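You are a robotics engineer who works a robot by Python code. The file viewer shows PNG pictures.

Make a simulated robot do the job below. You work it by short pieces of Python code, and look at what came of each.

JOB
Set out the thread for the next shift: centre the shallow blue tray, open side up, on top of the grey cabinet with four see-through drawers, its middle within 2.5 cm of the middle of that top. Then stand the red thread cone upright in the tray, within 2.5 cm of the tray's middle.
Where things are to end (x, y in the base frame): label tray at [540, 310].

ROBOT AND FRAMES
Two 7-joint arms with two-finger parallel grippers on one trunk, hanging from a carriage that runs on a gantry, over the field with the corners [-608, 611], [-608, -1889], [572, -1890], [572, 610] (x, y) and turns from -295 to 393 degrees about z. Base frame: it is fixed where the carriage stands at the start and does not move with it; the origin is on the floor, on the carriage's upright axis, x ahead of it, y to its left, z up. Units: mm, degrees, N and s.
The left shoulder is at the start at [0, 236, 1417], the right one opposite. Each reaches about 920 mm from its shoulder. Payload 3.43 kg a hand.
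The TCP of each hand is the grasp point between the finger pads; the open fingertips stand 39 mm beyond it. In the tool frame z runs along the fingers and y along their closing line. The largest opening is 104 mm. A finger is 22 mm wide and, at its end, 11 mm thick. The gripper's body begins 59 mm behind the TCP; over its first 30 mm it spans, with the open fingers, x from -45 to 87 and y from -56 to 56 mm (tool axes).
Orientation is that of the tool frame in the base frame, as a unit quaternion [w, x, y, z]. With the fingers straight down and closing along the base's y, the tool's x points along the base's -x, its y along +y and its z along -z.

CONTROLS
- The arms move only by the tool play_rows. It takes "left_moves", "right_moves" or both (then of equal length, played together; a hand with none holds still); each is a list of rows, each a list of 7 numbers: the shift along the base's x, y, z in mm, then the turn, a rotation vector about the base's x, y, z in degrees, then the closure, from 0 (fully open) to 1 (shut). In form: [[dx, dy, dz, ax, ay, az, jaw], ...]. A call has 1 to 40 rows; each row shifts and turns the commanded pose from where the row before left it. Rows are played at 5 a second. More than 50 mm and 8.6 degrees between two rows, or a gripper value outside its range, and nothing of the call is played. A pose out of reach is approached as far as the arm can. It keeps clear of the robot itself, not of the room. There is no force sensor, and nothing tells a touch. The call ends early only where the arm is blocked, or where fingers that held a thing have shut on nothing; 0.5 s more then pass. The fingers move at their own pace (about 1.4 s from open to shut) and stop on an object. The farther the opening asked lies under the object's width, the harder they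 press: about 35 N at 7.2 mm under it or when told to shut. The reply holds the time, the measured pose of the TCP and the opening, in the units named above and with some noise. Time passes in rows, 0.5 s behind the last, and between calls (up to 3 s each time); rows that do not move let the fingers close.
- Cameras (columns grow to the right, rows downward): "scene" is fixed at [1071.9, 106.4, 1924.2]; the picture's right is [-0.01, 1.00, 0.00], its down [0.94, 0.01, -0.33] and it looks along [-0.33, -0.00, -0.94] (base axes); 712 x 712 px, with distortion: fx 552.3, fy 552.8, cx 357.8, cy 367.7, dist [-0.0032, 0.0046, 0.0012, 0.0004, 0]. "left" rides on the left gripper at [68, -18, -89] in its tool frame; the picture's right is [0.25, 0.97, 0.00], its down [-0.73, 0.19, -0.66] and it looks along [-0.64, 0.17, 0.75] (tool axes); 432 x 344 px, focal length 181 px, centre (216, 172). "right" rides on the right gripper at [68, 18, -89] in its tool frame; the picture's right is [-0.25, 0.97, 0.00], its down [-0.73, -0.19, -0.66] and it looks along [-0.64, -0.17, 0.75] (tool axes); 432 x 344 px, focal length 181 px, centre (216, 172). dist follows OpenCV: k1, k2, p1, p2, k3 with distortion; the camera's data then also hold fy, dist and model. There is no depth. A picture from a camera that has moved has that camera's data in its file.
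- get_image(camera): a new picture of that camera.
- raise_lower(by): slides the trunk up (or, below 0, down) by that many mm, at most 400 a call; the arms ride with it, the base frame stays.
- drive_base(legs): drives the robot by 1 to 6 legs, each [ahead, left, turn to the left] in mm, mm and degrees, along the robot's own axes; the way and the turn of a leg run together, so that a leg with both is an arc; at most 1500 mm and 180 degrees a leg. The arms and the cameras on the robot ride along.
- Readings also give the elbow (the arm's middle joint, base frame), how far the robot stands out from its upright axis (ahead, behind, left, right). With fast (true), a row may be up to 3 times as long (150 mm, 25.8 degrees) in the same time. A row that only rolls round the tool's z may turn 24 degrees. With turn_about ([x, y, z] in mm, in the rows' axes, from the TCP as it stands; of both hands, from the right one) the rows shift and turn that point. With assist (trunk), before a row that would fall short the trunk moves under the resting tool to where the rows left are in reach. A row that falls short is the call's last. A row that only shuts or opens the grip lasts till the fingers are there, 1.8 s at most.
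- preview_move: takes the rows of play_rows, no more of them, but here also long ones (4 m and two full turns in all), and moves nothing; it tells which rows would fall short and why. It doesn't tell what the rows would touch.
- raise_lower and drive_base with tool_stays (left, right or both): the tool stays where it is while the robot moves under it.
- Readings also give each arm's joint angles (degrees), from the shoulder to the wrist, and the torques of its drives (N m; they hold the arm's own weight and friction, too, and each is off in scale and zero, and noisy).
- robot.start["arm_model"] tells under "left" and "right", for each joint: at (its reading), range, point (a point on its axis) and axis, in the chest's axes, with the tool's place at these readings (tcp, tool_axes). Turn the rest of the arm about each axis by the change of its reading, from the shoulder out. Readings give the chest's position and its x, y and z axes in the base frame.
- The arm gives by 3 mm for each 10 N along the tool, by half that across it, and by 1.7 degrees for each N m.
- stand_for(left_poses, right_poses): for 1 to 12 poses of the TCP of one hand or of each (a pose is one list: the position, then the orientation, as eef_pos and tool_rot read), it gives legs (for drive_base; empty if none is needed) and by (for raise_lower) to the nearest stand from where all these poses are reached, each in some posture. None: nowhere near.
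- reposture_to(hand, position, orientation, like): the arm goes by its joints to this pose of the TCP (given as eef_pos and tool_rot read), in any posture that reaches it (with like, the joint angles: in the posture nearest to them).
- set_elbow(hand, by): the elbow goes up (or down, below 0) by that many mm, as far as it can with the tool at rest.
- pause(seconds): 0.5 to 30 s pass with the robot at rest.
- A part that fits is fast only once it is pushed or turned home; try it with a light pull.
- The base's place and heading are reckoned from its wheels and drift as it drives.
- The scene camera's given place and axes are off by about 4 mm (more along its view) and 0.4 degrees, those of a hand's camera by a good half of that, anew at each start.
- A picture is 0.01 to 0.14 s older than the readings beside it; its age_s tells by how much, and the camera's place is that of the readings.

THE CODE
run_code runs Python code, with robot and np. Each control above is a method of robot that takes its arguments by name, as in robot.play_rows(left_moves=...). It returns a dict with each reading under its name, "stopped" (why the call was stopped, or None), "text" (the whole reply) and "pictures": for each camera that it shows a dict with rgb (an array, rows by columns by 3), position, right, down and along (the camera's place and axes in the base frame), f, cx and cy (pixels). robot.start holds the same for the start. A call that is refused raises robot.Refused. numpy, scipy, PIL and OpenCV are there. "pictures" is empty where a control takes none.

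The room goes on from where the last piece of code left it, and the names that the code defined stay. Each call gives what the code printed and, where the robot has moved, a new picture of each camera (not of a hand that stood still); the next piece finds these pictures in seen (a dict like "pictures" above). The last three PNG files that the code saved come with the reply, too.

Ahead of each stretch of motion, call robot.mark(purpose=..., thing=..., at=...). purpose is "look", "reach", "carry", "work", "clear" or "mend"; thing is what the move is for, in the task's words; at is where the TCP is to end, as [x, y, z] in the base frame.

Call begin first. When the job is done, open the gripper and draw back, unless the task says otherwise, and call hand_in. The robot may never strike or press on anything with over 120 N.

Request:
begin()

```text
The code runs in /workdir/runs/start0.
clock: 0.0
left_eef_pos: [458.4, 317.3, 1180.2]
left_tool_rot: [0.0, 0.001, 1.0, 0.001]
left_opening: 104.1
left_joint angles: [10.0, -17.9, 90.5, 45.5, 105.8, 163.9, 95.8]
left_joint torques: [2.17, 9.22, 11.48, 11.84, -0.33, 0.42, -0.1]
left_elbow: [111.5, 254.1, 1248.9]
right_eef_pos: [468.4, -90.7, 1195.8]
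right_tool_rot: [-0.001, 0.0, 1.0, 0.0]
right_opening: 104.1
right_joint angles: [-17.2, -9.4, 89.7, 37.8, 105.8, 163.9, 123.0]
right_joint torques: [0.94, 20.21, 13.91, 11.33, 0.08, -0.1, -0.3]
right_elbow: [134.7, -194.0, 1266.0]
trunk travel left (down, up): [-430.0, 210.0]
robot x, y, heading: [1.0, 0.4, 0.2]
stands out: [530.0, 123.0, 383.0, 325.0]
chest position: [0.8, -0.4, 1414.3]
chest axes: [[1.0, 0.0, 0.0], [0.0, 1.0, 0.0], [0.0, 0.0, 1.0]]
at 0 s; pictures: scene, right, left
```

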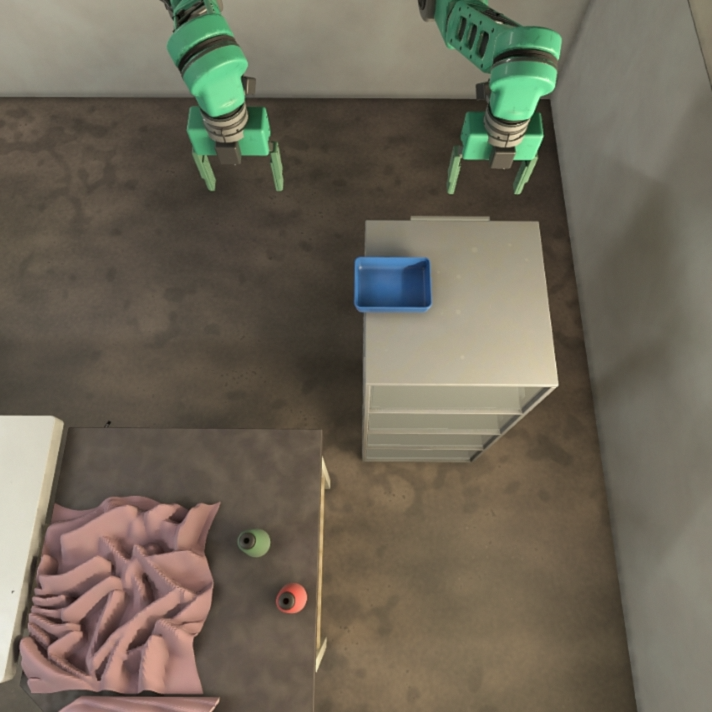

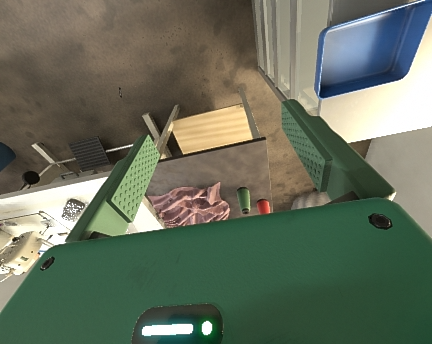

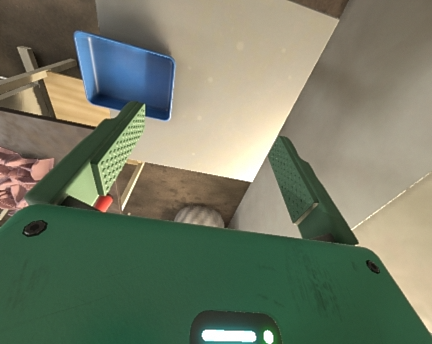

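```python
import cv2, json
from PIL import Image
st=robot.start
print(st.keys())
for k,v in st['pictures'].items():
    print(k,{a:b for a,b in v.items() if a!='rgb'})
print(st['arm_model'])
def crop(img,x0,y0,x1,y1,s,name):
    im=Image.fromarray(np.asarray(img)[y0:y1,x0:x1].astype(np.uint8)).resize(((x1-x0)*s,(y1-y0)*s),Image.BICUBIC); im.save(name)
P0=st['pictures']
crop(P0['scene']['rgb'],335,195,585,475,4,'a.png')
crop(P0['left']['rgb'],0,0,432,344,3,'b.png')
crop(P0['right']['rgb'],0,0,432,344,3,'c.png')
```

```text
dict_keys(['stopped', 'text', 'clock', 'left_eef_pos', 'left_tool_rot', 'left_opening', 'left_joint angles', 'left_joint torques', 'left_elbow', 'right_eef_pos', 'right_tool_rot', 'right_opening', 'right_joint angles', 'right_joint torques', 'right_elbow', 'trunk travel left (down, up)', 'robot x, y, heading', 'stands out', 'chest position', 'chest axes', 'pictures', 'arm_model'])
scene {'position': array([1071.9,  106.4, 1924.2]), 'right': array([-0.0085,  1.    ,  0.    ]), 'down': array([ 0.9427,  0.008 , -0.3335]), 'along': array([-0.3335, -0.0028, -0.9428]), 'f': 552.3, 'cx': 357.8, 'cy': 367.7, 'fy': 552.8, 'dist': array([-0.0032,  0.0046,  0.0012,  0.0004,  0.    ]), 'model': 'radial', 'age_s': 0.056}
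right {'position': array([ 400.7,  -73.8, 1286.1]), 'right': array([2.539e-01, 9.673e-01, 2.000e-04]), 'down': array([ 0.7293, -0.1914,  0.6569]), 'along': array([ 0.6355, -0.1666, -0.754 ]), 'f': 181.1, 'cx': 216.0, 'cy': 172.0, 'age_s': 0.04}
left {'position': array([ 390.5,  299.1, 1268.8]), 'right': array([-0.2533,  0.9674, -0.0011]), 'down': array([0.7292, 0.1917, 0.6568]), 'along': array([ 0.6356,  0.1656, -0.7541]), 'f': 181.1, 'cx': 216.0, 'cy': 172.0, 'age_s': 0.028}
{'left': {'at': [10.04, -17.87, 90.47, 45.46, 105.83, 163.86, 95.79], 'range': [[-107.0, 107.0], [-66.0, 124.0], [-26.0, 95.0], [2.0, 147.0], [-164.0, 164.0], [-164.0, 164.0], [-172.0, 172.0]], 'point': [[0.0, 235.9, 102.8], [0.0, 235.9, 0.0], [-48.9, 227.3, -153.9], [114.1, 256.1, -166.4], [236.2, 277.7, -142.9], [458.8, 317.1, -22.4], [458.8, 317.1, -92.4]], 'axis': [[0.0, 0.0, 1.0], [0.1744, -0.9847, 0.0], [0.1744, -0.9847, 0.0], [0.1744, -0.9847, 0.0], [-0.869, -0.1539, -0.4704], [-0.8617, 0.0874, 0.4999], [-0.0003, 0.0001, 1.0]], 'slides': [False, False, False, False, False, False, False], 'tcp': [458.8, 317.1, -236.9], 'tool_axes': [[-1.0, -0.0001, -0.0003], [-0.0001, 1.0, -0.0001], [0.0003, -0.0001, -1.0]]}, 'right': {'at': [-17.17, -9.43, 89.68, 37.79, 105.82, 163.87, 122.99], 'range': [[-107.0, 107.0], [-66.0, 124.0], [-26.0, 95.0], [2.0, 147.0], [-164.0, 164.0], [-164.0, 164.0], [-172.0, 172.0]], 'point': [[0.0, -235.9, 102.8], [0.0, -235.9, 0.0], [-25.3, -243.7, -159.5], [133.0, -194.8, -149.9], [251.5, -158.2, -126.3], [467.4, -91.5, -5.9], [467.4, -91.5, -75.9]], 'axis': [[0.0, 0.0, -1.0], [0.2952, -0.9554, 0.0], [0.2952, -0.9554, 0.0], [0.2952, -0.9554, 0.0], [0.8432, 0.2605, 0.4703], [0.7264, 0.4715, -0.5001], [0.0001, 0.0001, -1.0]], 'slides': [False, False, False, False, False, False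, False], 'tcp': [467.5, -91.5, -220.4], 'tool_axes': [[-1.0, 0.0001, -0.0001], [0.0001, 1.0, 0.0001], [0.0001, 0.0001, -1.0]]}}
at 0 s; pictures: a.png, b.png, c.png
```

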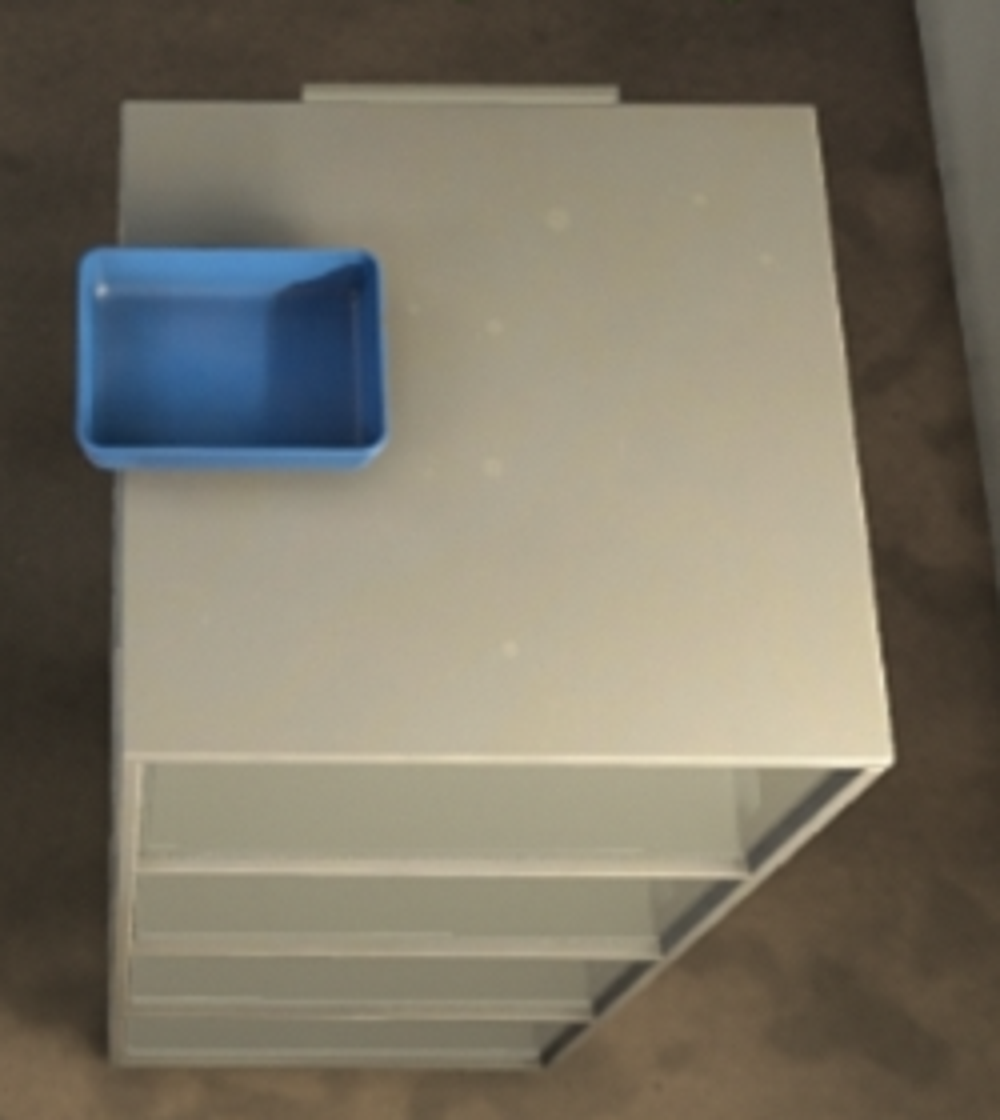

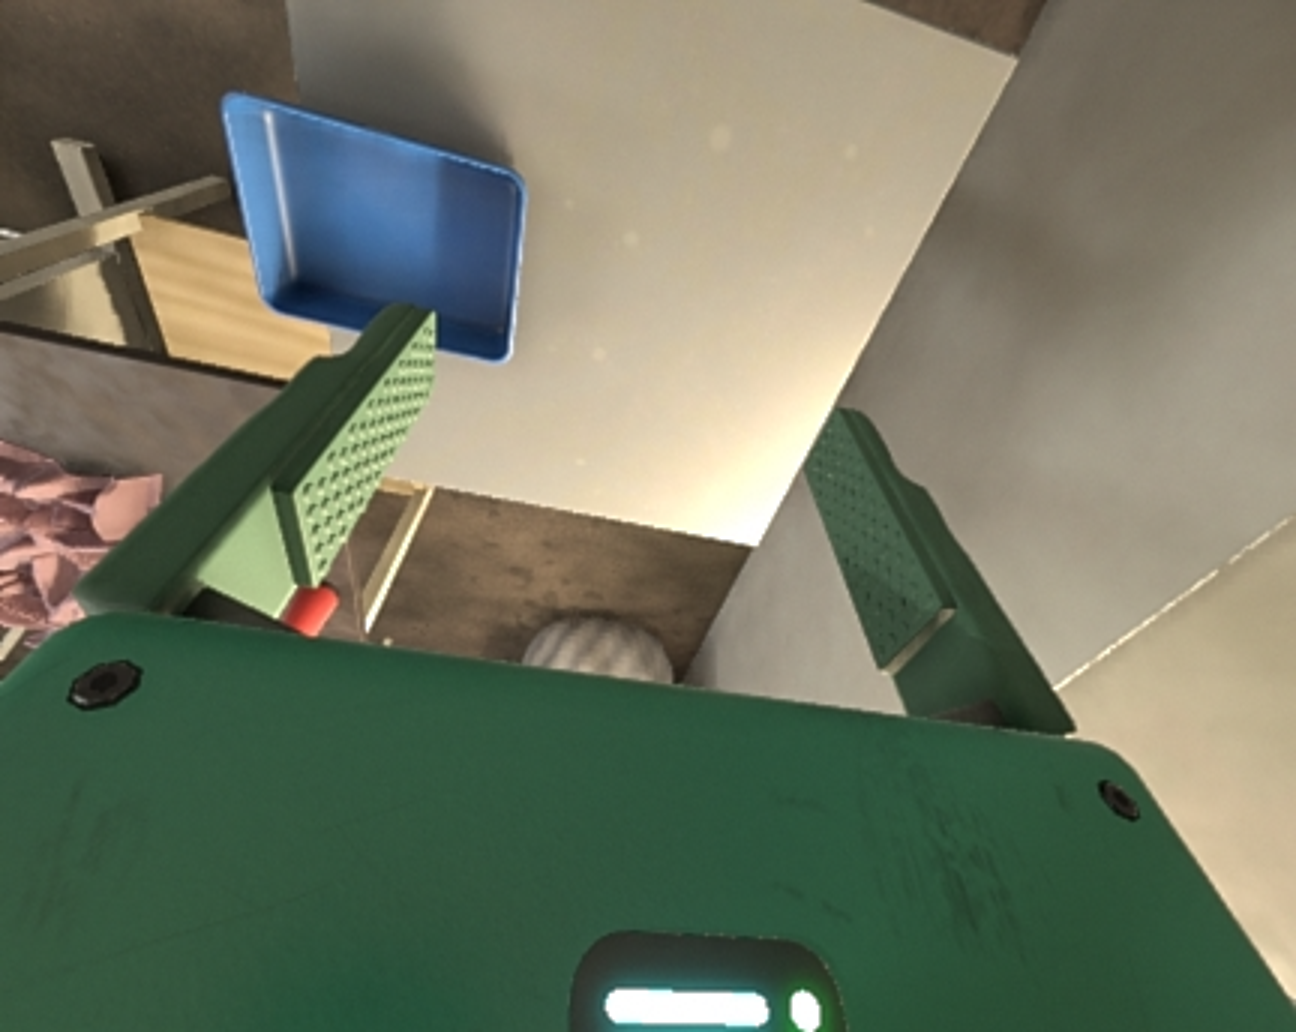

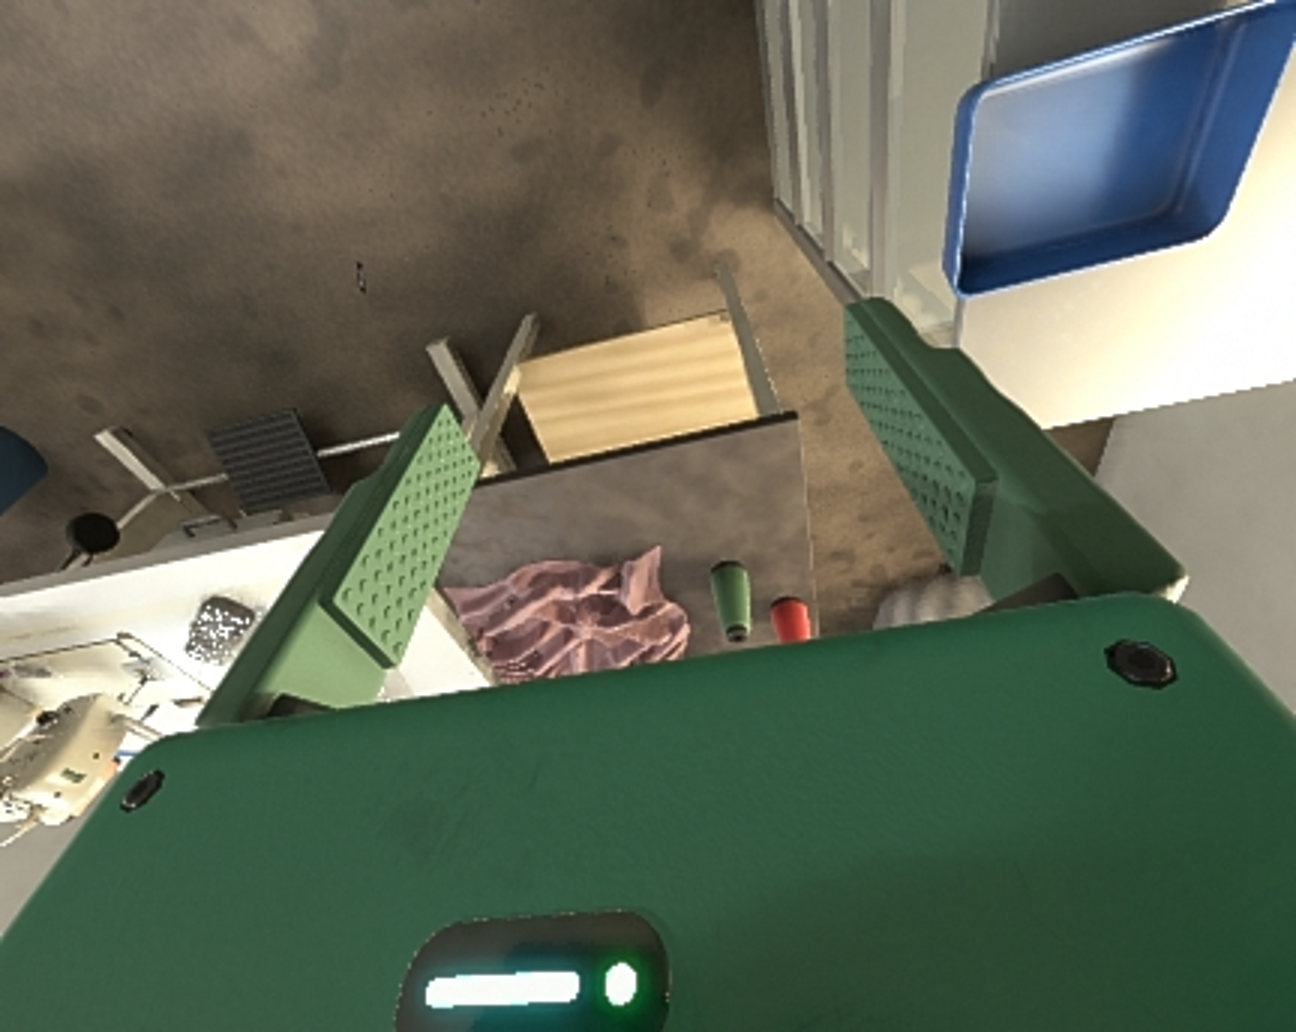

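```python
def ray(c,u,v):
    fx=c['f'];fy=c.get('fy',fx)
    if 'dist' in c:
        K=np.array([[fx,0,c['cx']],[0,fy,c['cy']],[0,0,1]])
        x,y=cv2.undistortPoints(np.array([[[u,v]]],float),K,np.array(c['dist']))[0,0]
    else: x,y=(u-c['cx'])/fx,(v-c['cy'])/fy
    d=np.array(c['along'])+x*np.array(c['right'])+y*np.array(c['down'])
    return np.array(c['position'],float),d/np.linalg.norm(d)
def tri(*rs):
    A=np.zeros((3,3));b=np.zeros(3)
    for o,d in rs:
        M=np.eye(3)-np.outer(d,d);A+=M;b+=M@o
    p=np.linalg.solve(A,b)
    return p.round(1),[round(float(np.linalg.norm(np.cross(p-o,d))),1) for o,d in rs]
def onz(r,z):
    o,d=r;return (o+d*(z-o[2])/d[2]).round(1)
def proj(c,p):
    q=np.array(p,float)-c['position'];x,y,z=q@c['right'],q@c['down'],q@c['along']
    x/=z;y/=z
    if 'dist' in c:
        k1,k2,p1,p2,k3=c['dist'];r2=x*x+y*y;s=1+k1*r2+k2*r2*r2
        x,y=x*s+2*p1*x*y+p2*(r2+2*x*x),y*s+p1*(r2+2*y*y)+2*p2*x*y
    return np.array([c['cx']+c['f']*x,c['cy']+c.get('fy',c['f'])*y])
S=lambda a,b:ray(P0['scene'],335+a/4,195+b/4)
L=lambda a,b:ray(P0['left'],a/3,b/3)
Rr=lambda a,b:ray(P0['right'],a/3,b/3)
for s,l in [((815,106),(1017,59)),((893,762),(757,546)),((557,218),(720,137)),((699,200),(851,152)),((494,326),(631,239)),((492,467),(599,354)),((510,649),(580,462))]:
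    print(tri(S(*s),L(*l)))
print('tray')
print(tri(S(85,253),L(227,97),Rr(968,90)))
print(tri(S(378,254),L(522,178)))
print(tri(S(384,445),L(508,359),Rr(1218,235)))
print(tri(S(83,443),L(268,308),Rr(960,294)))
crop(P0['scene']['rgb'],220,500,350,630,8,'a.png')
crop(P0['right']['rgb'],220,120,300,230,9,'b.png')
crop(P0['scene']['rgb'],345,245,445,325,10,'c.png')
print('table',tri(ray(P0['scene'],323,430),Rr(797,418)))
```

```text
(array([343.5, 506.8, 861.1]), [1.3, 1.3])
(array([734.4, 503.1, 873.8]), [0.3, 0.3])
(array([421.6, 354. , 869.3]), [2.2, 2.2])
(array([408.1, 434.7, 866.5]), [1.2, 1.2])
(array([490. , 315.2, 872.2]), [2.5, 2.5])
(array([574.3, 309.9, 874. ]), [2.0, 2.0])
(array([676.5, 313.3, 875.6]), [2.0, 2.0])
tray
(array([466.6,  93.4, 907.5]), [5.0, 3.7, 2.9])
(array([466.6, 247.9, 908.2]), [4.2, 4.2])
(array([578.9, 248.9, 911.4]), [2.2, 3.6, 1.8])
(array([578.9,  96. , 913.2]), [3.1, 3.3, 1.9])
table (array([788.5,  20.8, 694.6]), [4.4, 4.4])
at 0 s; pictures: a.png, b.png, c.png
```

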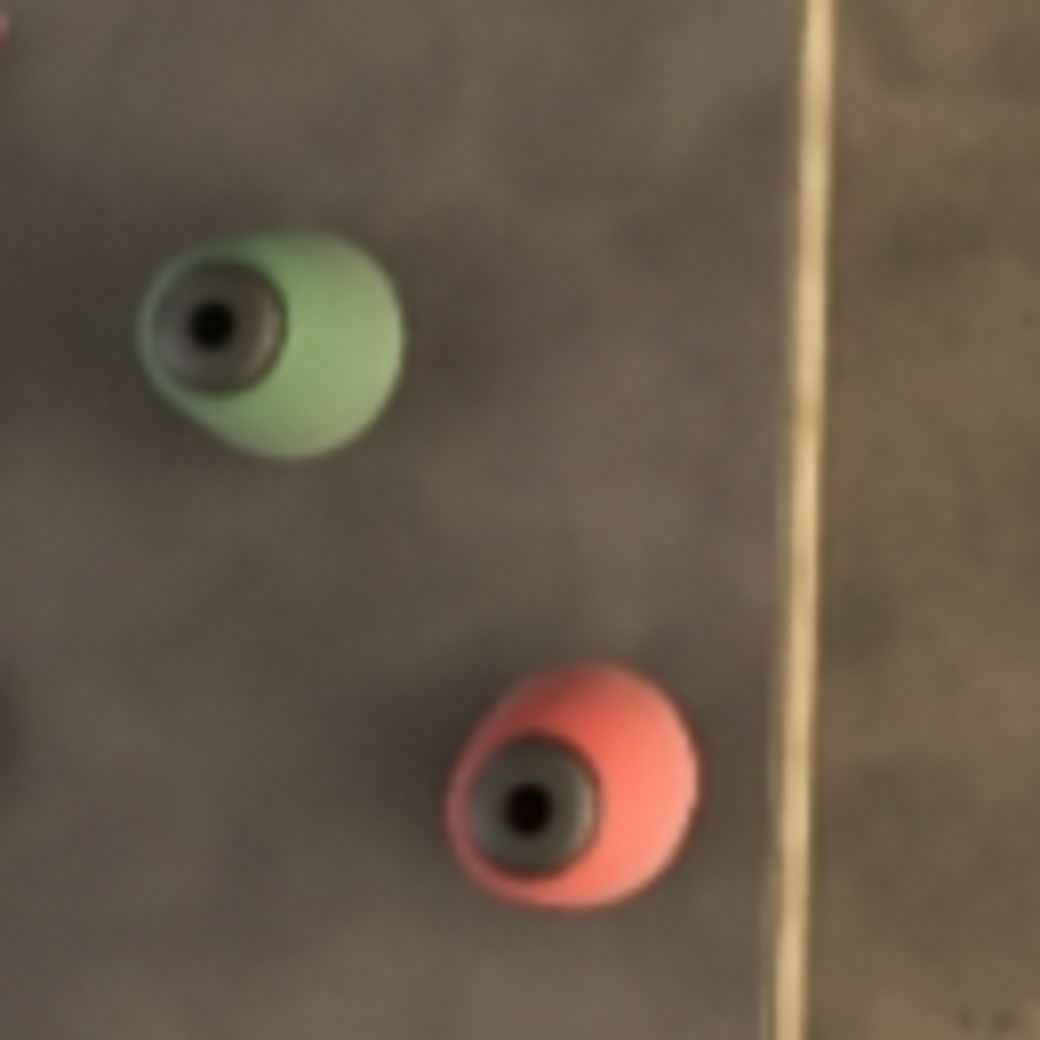

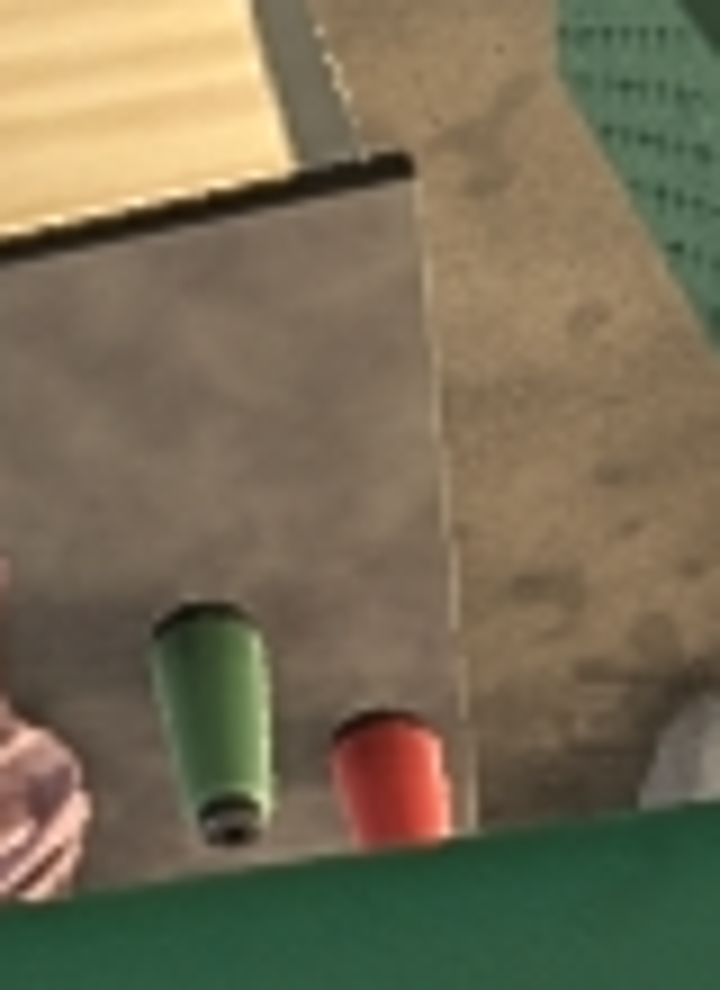

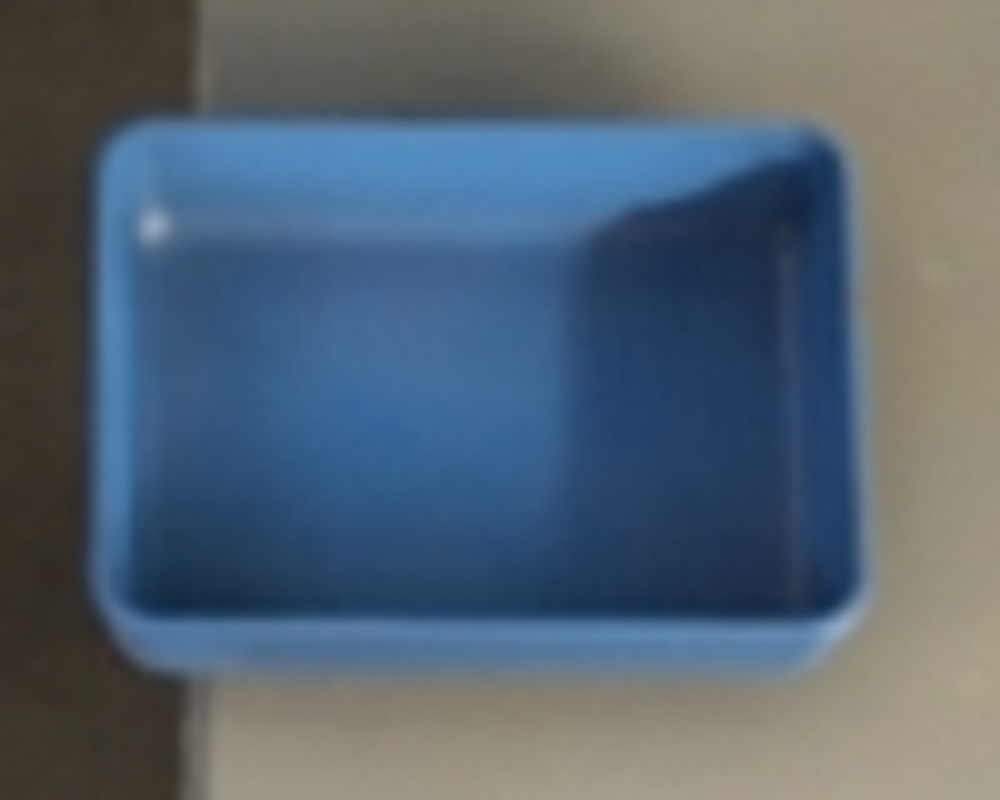

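```python
def avg(cam,n=6):
    ims=[];ps=[]
    for i in range(n):
        r=robot.get_image(camera=cam); p=r['pictures'][cam]; ims.append(p['rgb'].astype(float)); ps.append(p)
    q=dict(p); q['rgb']=np.mean(ims,0)
    for k in ['position','right','down','along']: q[k]=np.mean([x[k] for x in ps],0)
    return q
A0={c:avg(c) for c in ['scene','left','right']}
for c in A0: print(c,A0[c]['position'],A0[c]['along'])
crop(A0['left']['rgb'],65,20,185,130,9,'a.png')
crop(A0['right']['rgb'],305,0,432,115,9,'b.png')
crop(A0['scene']['rgb'],180,130,550,210,4,'c.png')
for tcp in [st['left_eef_pos'],st['right_eef_pos']]:
    for s in (-1,1):
        print((proj(A0['scene'],np.array(tcp)+[11,s*57.5,-39])-[180,130])*4)
```

```text
scene [1071.9  106.4 1924.2] [-0.3335 -0.0028 -0.9428]
left [ 390.5  299.1 1268.8] [ 0.6356  0.1656 -0.7541]
right [ 400.7  -73.8 1286.1] [ 0.6355 -0.1666 -0.754 ]
[1084.01623951  231.9692174 ]
[1354.66451391  234.03290418]
[114.12521953 221.53947614]
[389.11233602 223.207699  ]
at 0 s; pictures: a.png, b.png, c.png
```

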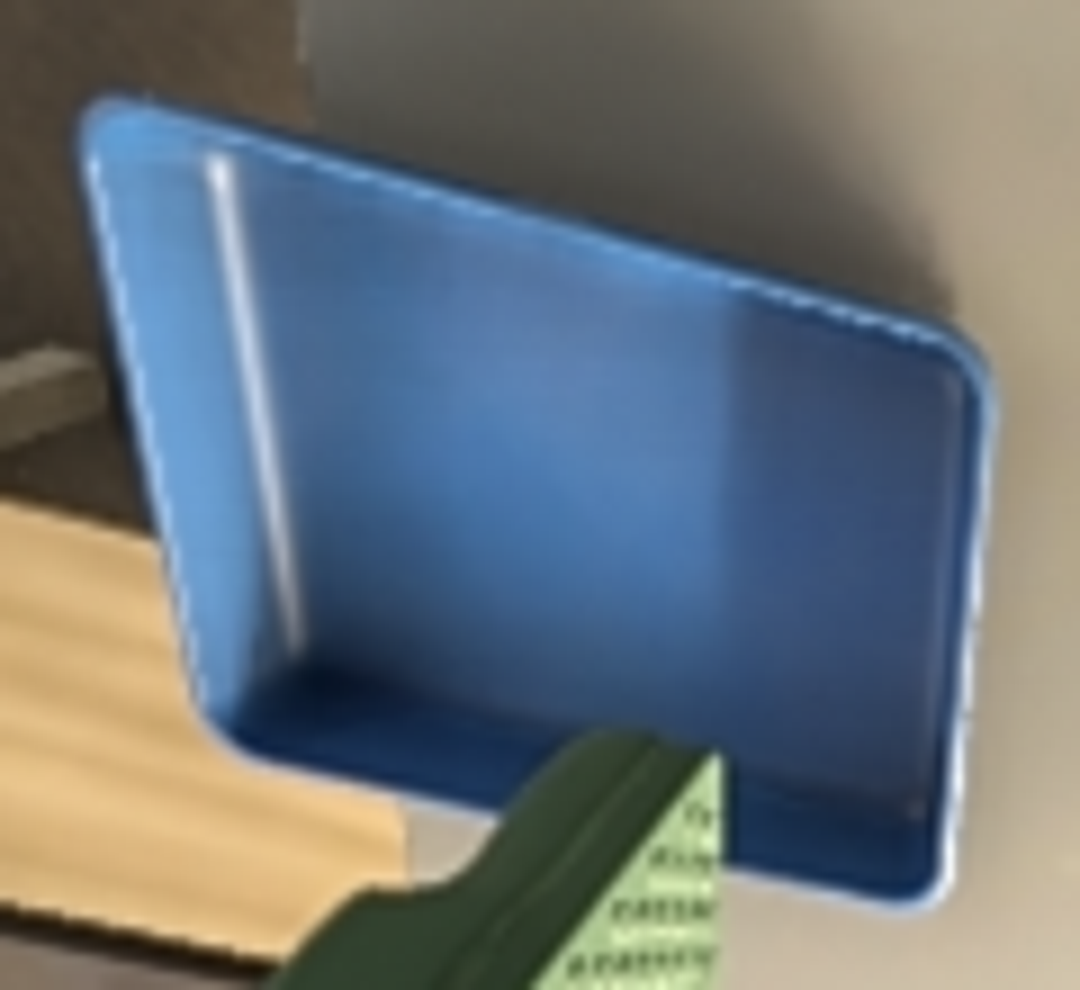

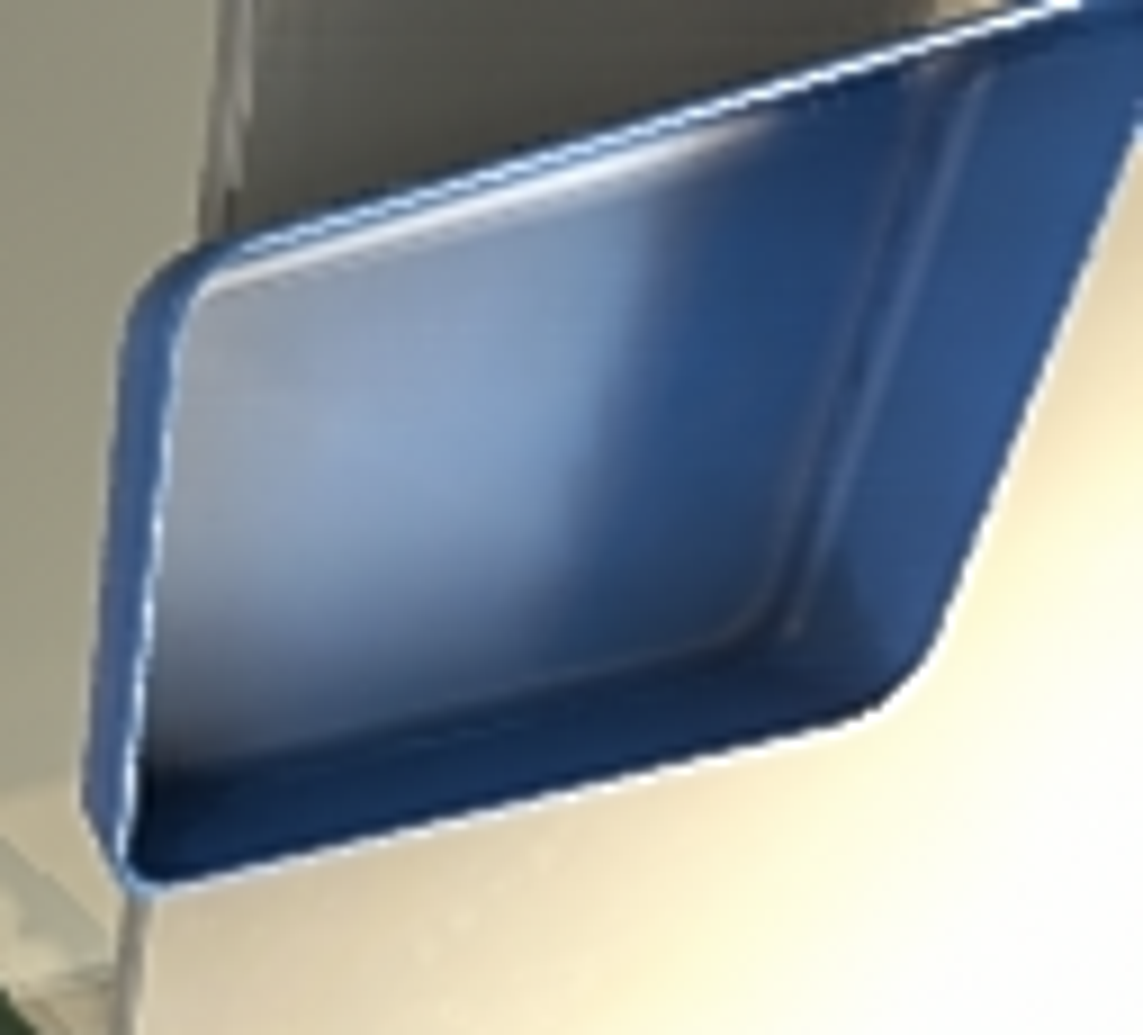

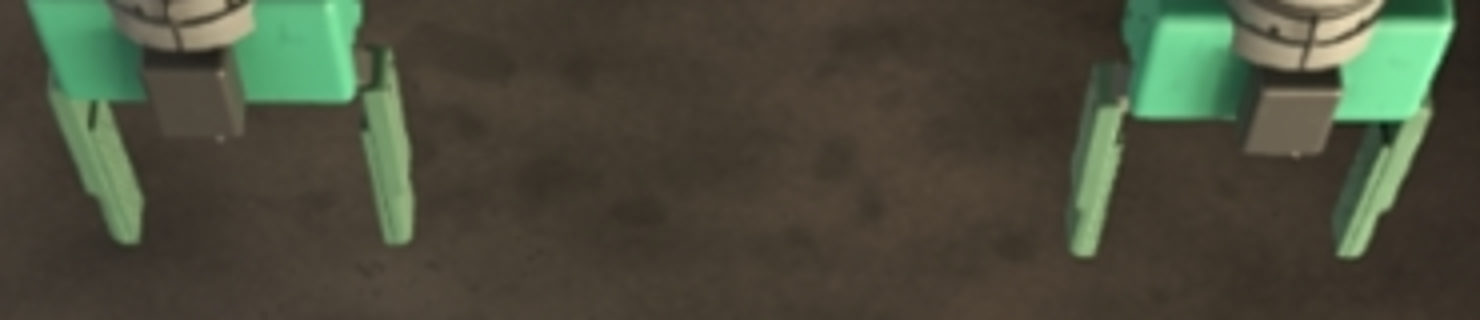

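```python
from scipy.optimize import least_squares
from scipy.spatial.transform import Rotation as Rot
def adj(c,e):
    # e: shift & rotvec(deg) in camera axes
    M=np.array([c['right'],c['down'],c['along']]).T
    M2=M@Rot.from_rotvec(np.radians(e[3:6])).as_matrix()
    q=dict(c);q['position']=c['position']+M@e[:3];q['right'],q['down'],q['along']=M2.T
    return q
s4=lambda a,b:(335+a/4,195+b/4); h3=lambda a,b:(a/3,b/3)
s10=lambda a,b:(345+a/10,245+b/10); l9=lambda a,b:(65+a/9,20+b/9); r9=lambda a,b:(305+a/9,b/9)
top_pts=[((815,106),(1017,59)),((893,762),(757,546)),((557,218),(720,137)),((699,200),(851,152)),((494,326),(631,239)),((492,467),(599,354)),((510,649),(580,462))]
tips=[(np.array(st['left_eef_pos'])+[11,-57.5,-39],(1084,256)),(np.array(st['left_eef_pos'])+[11,57.5,-39],(1351,258)),(np.array(st['right_eef_pos'])+[11,-57.5,-39],(126,243)),(np.array(st['right_eef_pos'])+[11,57.5,-39],(398,244))]
# rim outer edges: 0 xmin 1 xmax 2 ymin 3 ymax
rim=[('scene',s10(200,118),0),('scene',s10(750,123),0),('scene',s10(200,630),1),('scene',s10(750,632),1),('scene',s10(97,200),2),('scene',s10(90,540),2),('scene',s10(855,200),3),('scene',s10(872,550),3),
('left',l9(300,133),0),('left',l9(850,293),0),('left',l9(300,778),1),('left',l9(800,892),1),('left',l9(88,220),2),('left',l9(178,640),2),('left',l9(997,450),3),('left',l9(961,830),3),
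('right',r9(300,208),0),('right',r9(900,35),0),('right',r9(300,866),1),('right',r9(800,738),1),('right',r9(168,380),2),('right',r9(124,800),2),('right',r9(1090,255),3),('right',r9(960,595),3)]
def oz(r,z):
    o,d=r;return o+d*(z-o[2])/d[2]
def res(x,show=False):
    C={'scene':adj(A0['scene'],x[0:6]),'left':adj(A0['left'],x[6:12]),'right':adj(A0['right'],x[12:18])}
    zt,zr,tx,ty,a,b,yaw=x[18:25]
    r=list(x[0:6]/[3,3,5,.3,.3,.3])+list(x[6:12]/[1.7,1.7,2.5,.17,.17,.17])+list(x[12:18]/[1.7,1.7,2.5,.17,.17,.17])
    for s,l in top_pts:
        r+=list((oz(ray(C['scene'],*s4(*s)),zt)-oz(ray(C['left'],*h3(*l)),zt))[:2]/1.5)
    for p,uv in tips: r+=list((proj(C['scene'],p)-(np.array(uv)/4+[180,130]))/1.0)
    Rz=Rot.from_euler('z',-yaw,degrees=True).as_matrix()
    for c,uv,e in rim:
        p=Rz@(oz(ray(C[c],*uv),zr)-[tx,ty,zr])
        r.append([p[0]+a/2,p[0]-a/2,p[1]+b/2,p[1]-b/2][e]/1.2)
    r+=list((oz(ray(C['scene'],322.8,430),x[25])-oz(ray(C['right'],220+415/9,120+178/9),x[25]))[:2]/2.5)
    if show: return C,np.round(r,1)
    return np.array(r)
x0=np.r_[np.zeros(18),870,912,523,171,118,160,0,700]
sol=least_squares(res,x0);X=sol.x
print(X.round(2)); print(np.sqrt(np.diag(np.linalg.inv(sol.jac.T@sol.jac))).round(1))
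C0,r=res(X,True);print(r)
zt=X[18]
cs=[onz(ray(C0['scene'],*s4(*p)),zt) for p in [(123,102),(815,106),(893,762),(122,757)]];print(cs,np.mean(cs,0))
print('tray bottom far edge',[onz(ray(C0['scene'],*s10(*p)),zt+2) for p in [(200,673),(750,677)]])
print('tray bottom right edge',[onz(ray(C0['right'],*r9(*p)),zt+2) for p in [(116,380),(82,780)]])
print('green top',tri(ray(C0['scene'],220+212/8,500+325/8),ray(C0['right'],220+233/9,120+833/9)))
for z in (X[25],X[25]+10): print('bases',onz(ray(C0['scene'],220+291/8,500+345/8),z),onz(ray(C0['scene'],220+585/8,500+780/8),z))
print(onz(ray(C0['scene'],220+527/8,500+810/8),X[25]+130), onz(ray(C0['right'],220+383/9,120+710/9),X[25]),onz(ray(C0['right'],220+203/9,120+603/9),X[25]))
```

```text
[ 1.4500e+00 -2.3500e+00 -6.4600e+00  2.6000e-01 -2.0000e-01 -8.0000e-02
  9.9000e-01  3.1000e-01 -1.2200e+00 -2.0000e-02  9.0000e-02  2.1000e-01
  3.0000e-01 -1.2000e-01 -1.3300e+00  7.0000e-02  1.6000e-01  3.0000e-02
  8.8216e+02  9.1677e+02  5.1936e+02  1.7166e+02  1.1978e+02  1.5896e+02
  1.6000e-01  7.0606e+02]
[2.5 2.4 2.9 0.1 0.1 0.1 1.3 1.4 1.3 0.1 0.1 0.1 1.4 1.4 1.7 0.2 0.1 0.2
 2.3 2.  1.2 1.  0.8 0.9 0.3 4.2]
[ 0.5 -0.8 -1.3  0.9 -0.7 -0.3  0.6  0.2 -0.5 -0.1  0.5  1.3  0.2 -0.1
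 -0.5  0.4  1.   0.1  0.   1.6  0.8 -0.2 -0.5 -0.1 -0.1 -0.1 -0.4 -0.
 -0.3 -0.3 -0.1  0.2  0.6 -0.6  1.  -0.6 -0.3 -0.  -0.2  0.2  0.4  0.7
 -0.3 -0.5  0.  -0.5 -0.4  0.  -0.5 -0.4  0.3  0.3 -0.6 -0.3  0.5  0.8
 -0.7  0.5  0.7 -0.4  0.8  0.7 -0.7 -0.3 -0.3  1.2]
[array([346.4, 114.8, 882.2]), array([345.3, 500.3, 882.2]), array([729. , 500.6, 882.2]), array([730.4, 116.6, 882.2])] [537.775 308.075 882.2  ]
tray bottom far edge [array([573.2, 114.6, 884.2]), array([573. , 229.4, 884.2])]
tray bottom right edge [array([483.5,  97.4, 884.2]), array([562.2,  97.8, 884.2])]
green top (array([1028.5, -107.8,  832.5]), [0.6, 0.6])
bases [1028.3 -110.7  706.1] [1133.5  -27.5  706.1]
bases [1028.6 -108.9  716.1] [1133.   -26.4  716.1]
[1133.4  -26.1  836.1] [1115.1  -23.2  706.1] [1007.9 -104.5  706.1]
at 0 s; pictures: none, as the robot has not moved
```

```python
from scipy.spatial.transform import Slerp
from scipy.interpolate import PchipInterpolator
def q2R(q): return Rot.from_quat([q[1],q[2],q[3],q[0]])
def R2q(R): x,y,z,w=R.as_quat(); return [float(w),float(x),float(y),float(z)]
Rdown=q2R([0,0,1,0])
def path(p0,R0,pts,R1,j0,j1,step=40,nmin=3,rot_end=1.0):
    W=np.array([p0]+list(pts),float)
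    d=np.r_[0,np.cumsum(np.linalg.norm(np.diff(W,axis=0),axis=1))]
    f=PchipInterpolator(d/d[-1],W,axis=0)
    rv=(R1*R0.inv()).as_rotvec(degrees=True)
    n=max(nmin,int(np.ceil(d[-1]*1.5/step)),int(np.ceil(np.linalg.norm(rv)*1.5/7.5/rot_end)))
    t=np.linspace(0,1,n+1);s=3*t**2-2*t**3
    Pp=f(s);sr=np.clip(s/rot_end,0,1)
    return [[*map(float,Pp[i+1]-Pp[i]),*map(float,rv*(sr[i+1]-sr[i])),float(j1)] for i in range(n)]
def show(r):
    for k in ['stopped','clock','left_eef_pos','left_tool_rot','left_opening','left_joint angles','left_joint torques','left_elbow','right_eef_pos','robot x, y, heading','chest position']: print(k,r.get(k))
jaw=lambda o:1-o/104
Rt=Rot.from_euler('x',-7,degrees=True)*Rdown
zt_ax=Rt.as_matrix()[:,2]
G=np.array([519.4,252,934]); pre=G-zt_ax*55
rows=path(st['left_eef_pos'],q2R(st['left_tool_rot']),[pre],Rt,0,jaw(40))
print(robot.preview_move(left_moves=rows+[[*(G-pre),0,0,0,jaw(40)],[20,137,0,0,0,0,1]])['text'])
for p in [[1133,-26,815],[1133,-26,900]]:
    print(robot.stand_for(left_poses=[p+[0,0,1,0]])['text'])
    print(robot.stand_for(right_poses=[p+[0,0,1,0]])['text'])
print(robot.stand_for(left_poses=[[1133,-26,815,0,0,1,0],[539,309,990,0,0,1,0],[539,309,1060,0,0,1,0]])['text'])
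print(robot.stand_for(right_poses=[[1133,-26,815,0,0,1,0],[539,309,990,0,0,1,0],[539,309,1060,0,0,1,0]])['text'])
```

```text
every row is in reach
legs: [[569.1, -75.0, 0.0], [0.0, 0.0, -15.0]]
by: -200.0
legs: [[569.1, 75.0, 0.0], [0.0, 0.0, 15.0]]
by: -200.0
legs: [[569.1, -150.0, 0.0], [0.0, 0.0, -15.0]]
by: -100.0
legs: [[569.1, 75.0, 0.0], [0.0, 0.0, 15.0]]
by: -100.0
legs: [[569.0, -450.0, 0.0]]
by: -200.0
legs: [[450.0, 0.0, 0.0], [0.0, 0.0, 60.0]]
by: -100.0
at 0 s; pictures: scene
```

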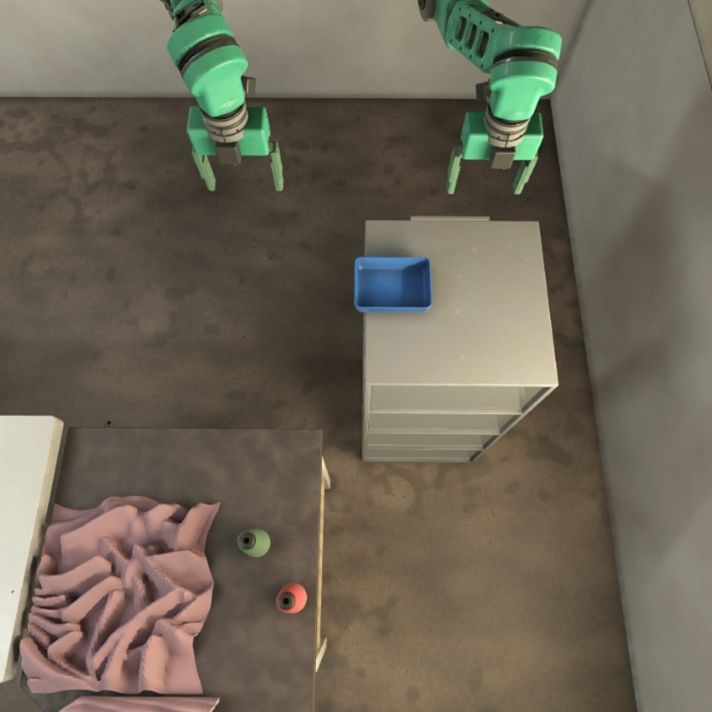

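```python
robot.mark(purpose="reach",thing="shallow blue tray",at=G.tolist())
r=robot.play_rows(left_moves=rows);show(r)
cmdP=pre.copy();cmdR=Rt
A1={c:avg(c,4) for c in ['scene','left']}
def rect(cx,cy,a,b,z,yaw=0):
    Rz=Rot.from_euler('z',yaw,degrees=True)
    return [Rz.apply([sx*a/2,sy*b/2,0])+[cx,cy,z] for sx,sy in [(-1,-1),(-1,1),(1,1),(1,-1)]]
def overlay(c,polys,box,s,name):
    x0,y0,x1,y1=box
    im=np.array(Image.fromarray(c['rgb'][y0:y1,x0:x1].astype(np.uint8)).resize(((x1-x0)*s,(y1-y0)*s),Image.BICUBIC))
    for P in polys:
        pts=np.array([(proj(c,p)-[x0,y0])*s for p in P]).round().astype(np.int32)
        cv2.polylines(im,[pts],True,(255,255,0),1,cv2.LINE_AA)
    Image.fromarray(im).save(name)
T=[rect(X[20],X[21],X[22],X[23],X[19],X[24])]
overlay(adj(A1['left'],X[6:12]),T+[cs],(0,0,432,344),3,'a.png')
overlay(adj(A1['scene'],X[0:6]),T,(335,150,585,400),4,'b.png')
```

```text
stopped None
clock 2.0
left_eef_pos [521.3, 257.3, 990.2]
left_tool_rot [-0.003, 0.002, 0.998, -0.06]
left_opening 40.4
left_joint angles [5.2, 0.2, 48.6, 51.2, 142.7, 125.7, 131.7]
left_joint torques [2.36, 10.32, 11.34, 13.17, -0.01, 0.47, 0.01]
left_elbow [147.0, 248.1, 1173.5]
right_eef_pos [468.3, -90.7, 1195.8]
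robot x, y, heading [1.0, 0.4, 0.2]
chest position [-0.4, -0.1, 1413.4]
at 2 s; pictures: scene, left, a.png, b.png
```

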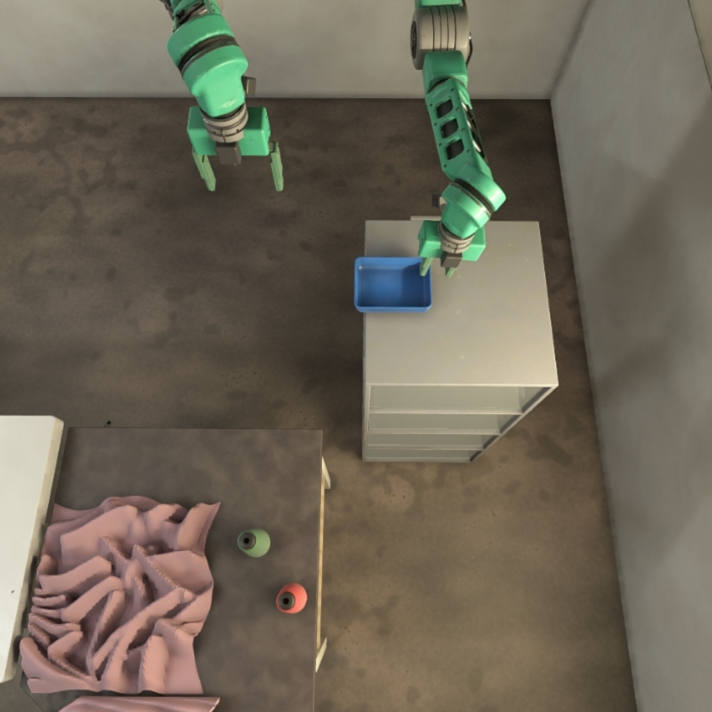

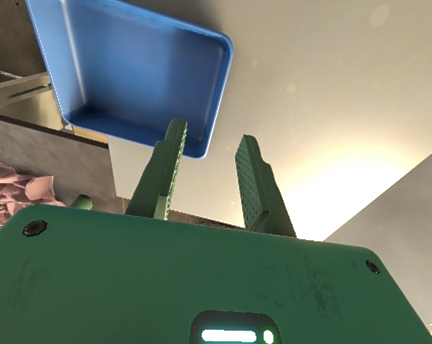

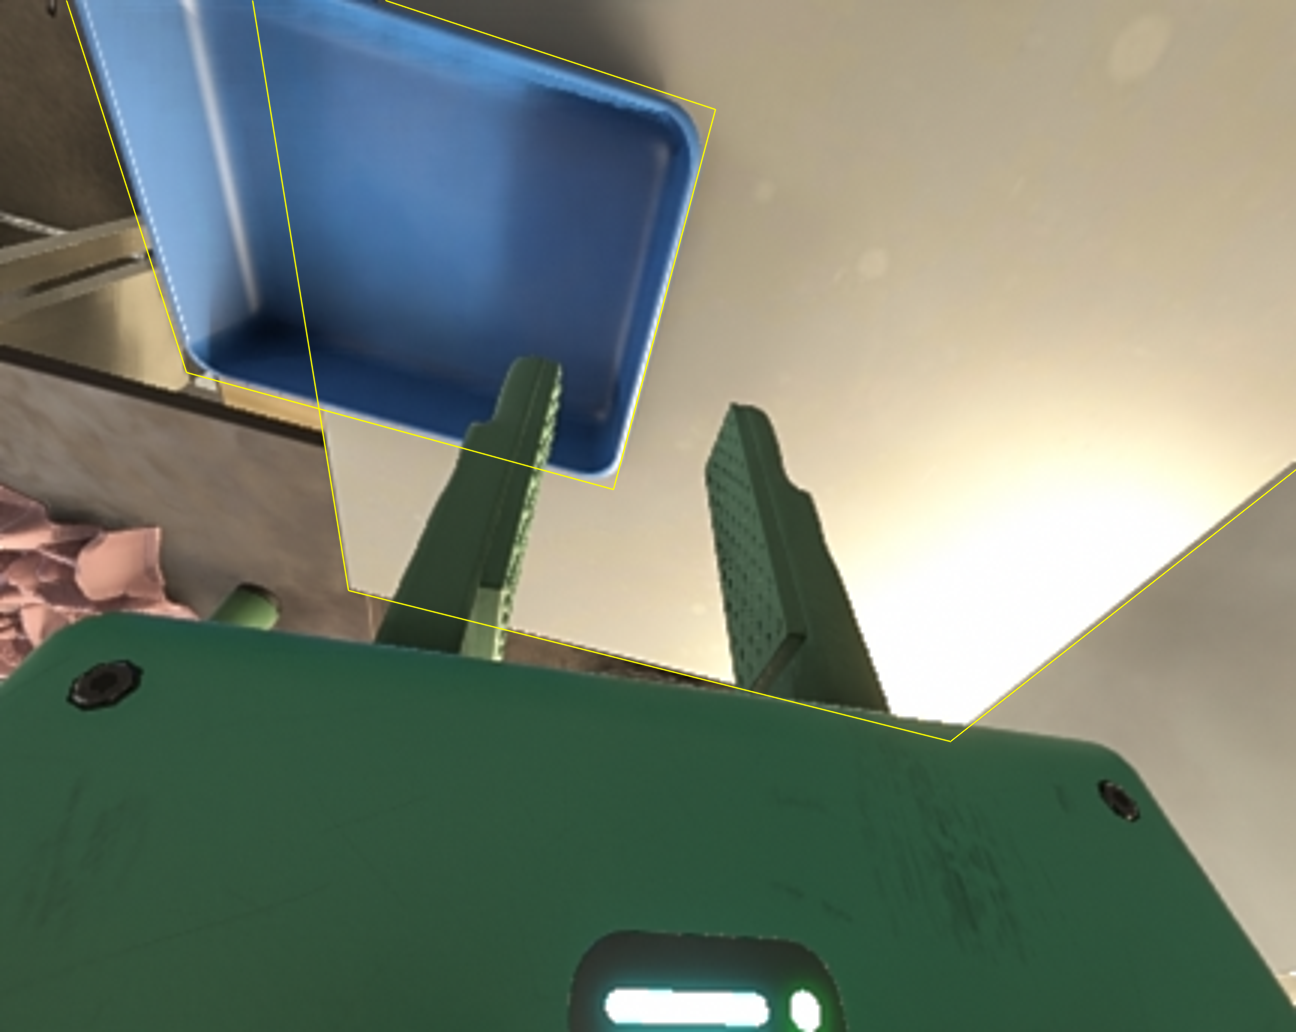

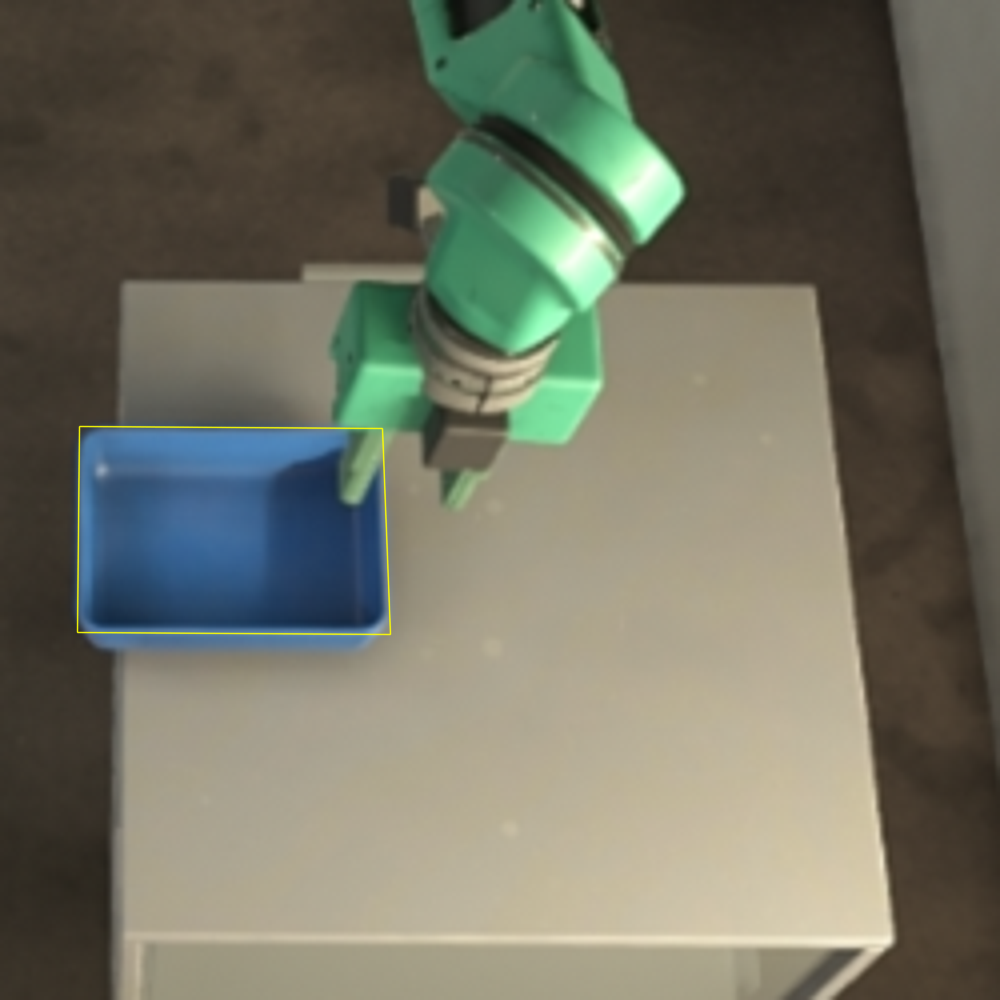

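```python
rim1=[((400,15),0),((640,90),0),((250,385),1),((570,471),1),((90,45),2),((176,320),2),((693,190),3),((628,430),3)]
sp1=[((720,137),(1140,46)),((631,239),(873,263)),((570,204),(765,190)),((580,462),(699,608))]
r1=r
def res2(x):
    rr=list(res(x))
    c=adj(A1['left'],x[6:12]);c0=adj(A0['left'],x[6:12]);sc=adj(A0['scene'],x[:6])
    zt,zr,tx,ty,a,b,yaw=x[18:25]
    Rz=Rot.from_euler('z',-yaw,degrees=True).as_matrix()
    for uv,e in rim1:
        p=Rz@(oz(ray(c,*h3(*uv)),zr)-[tx,ty,zr]); rr.append([p[0]+a/2,p[0]-a/2,p[1]+b/2,p[1]-b/2][e]/0.9)
    for u0,u1 in sp1: rr+=list((oz(ray(c0,*h3(*u0)),zt)-oz(ray(c,*h3(*u1)),zt))[:2]/1.2)
    R=q2R(r1['left_tool_rot'])
    for s,uv in [(-1,(351,504)),(1,(452,509))]:
        p=np.array(r1['left_eef_pos'])+R.apply([-11,s*25.7,39]); rr+=list(proj(sc,p)-(np.array(uv)/4+[335,150]))
    return np.array(rr)
sol=least_squares(res2,X);X=sol.x
np.set_printoptions(suppress=True,linewidth=160)
print(X.round(2));print(sol.fun.round(1))
SC=adj(A0['scene'],X[:6]);zt=X[18]
cs=[onz(ray(SC,*s4(*p)),zt) for p in [(123,102),(815,106),(893,762),(122,757)]];print(cs,np.mean(cs,0))
print('tray bottom far edge',[onz(ray(SC,*s10(*p)),zt+2) for p in [(200,673),(750,677)]])
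print('tray bottom right edge',[onz(ray(adj(A0['right'],X[12:18]),*r9(*p)),zt+2) for p in [(116,380),(82,780)]])
c=adj(A1['left'],X[6:12])
print('fillets',[onz(ray(c,*h3(*p)),zt+5) for p in [(195,40),(252,295),(660,170),(607,390)]])
```

```text
[  0.78  -2.45 -10.66   0.11  -0.2   -0.02   0.76   0.08  -0.59   0.     0.15   0.32  -0.46  -0.64   0.27   0.08   0.08  -0.03 878.45 912.81 520.22 171.31
 119.66 159.66   0.13 700.63]
[ 0.3 -0.8 -2.1  0.4 -0.7 -0.1  0.4  0.  -0.2  0.   0.9  1.9 -0.3 -0.4  0.1  0.5  0.5 -0.2  0.7  1.1  0.4 -0.4 -0.2 -0.2  0.3 -0.3 -0.2 -0.  -0.3 -0.3 -0.2
  0.2  0.5 -1.5  0.7 -1.6  0.5 -0.6  0.3 -0.5 -0.2  0.3 -0.2 -0.4  0.1 -0.5 -0.1  0.3 -0.9 -0.7  0.8  0.9 -1.1 -0.8  0.5  0.8 -1.   0.2  1.  -0.2  0.9  0.8
 -0.7 -0.2 -0.3  1.1  1.3  0.5 -0.3 -1.1  0.3  0.2 -0.1 -0.4 -0.3 -0.8  0.1 -0.3  0.2 -0.   0.6 -0.6 -0.7  1.6 -0.9  2.1]
[array([346.5, 114.4, 878.4]), array([346. , 502. , 878.4]), array([731.3, 502.3, 878.4]), array([732.3, 115.9, 878.4])] [539.025 308.65  878.4  ]
tray bottom far edge [array([574.3, 114. , 880.4]), array([574.2, 229.5, 880.4])]
tray bottom right edge [array([484.2,  96.7, 880.4]), array([563.1,  97. , 880.4])]
fillets [array([484.2,  97.5, 883.4]), array([560.1,  98.3, 883.4]), array([479.4, 239.4, 883.4]), array([557.1, 238.6, 883.4])]
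at 2 s; pictures: none, as the robot has not moved
```

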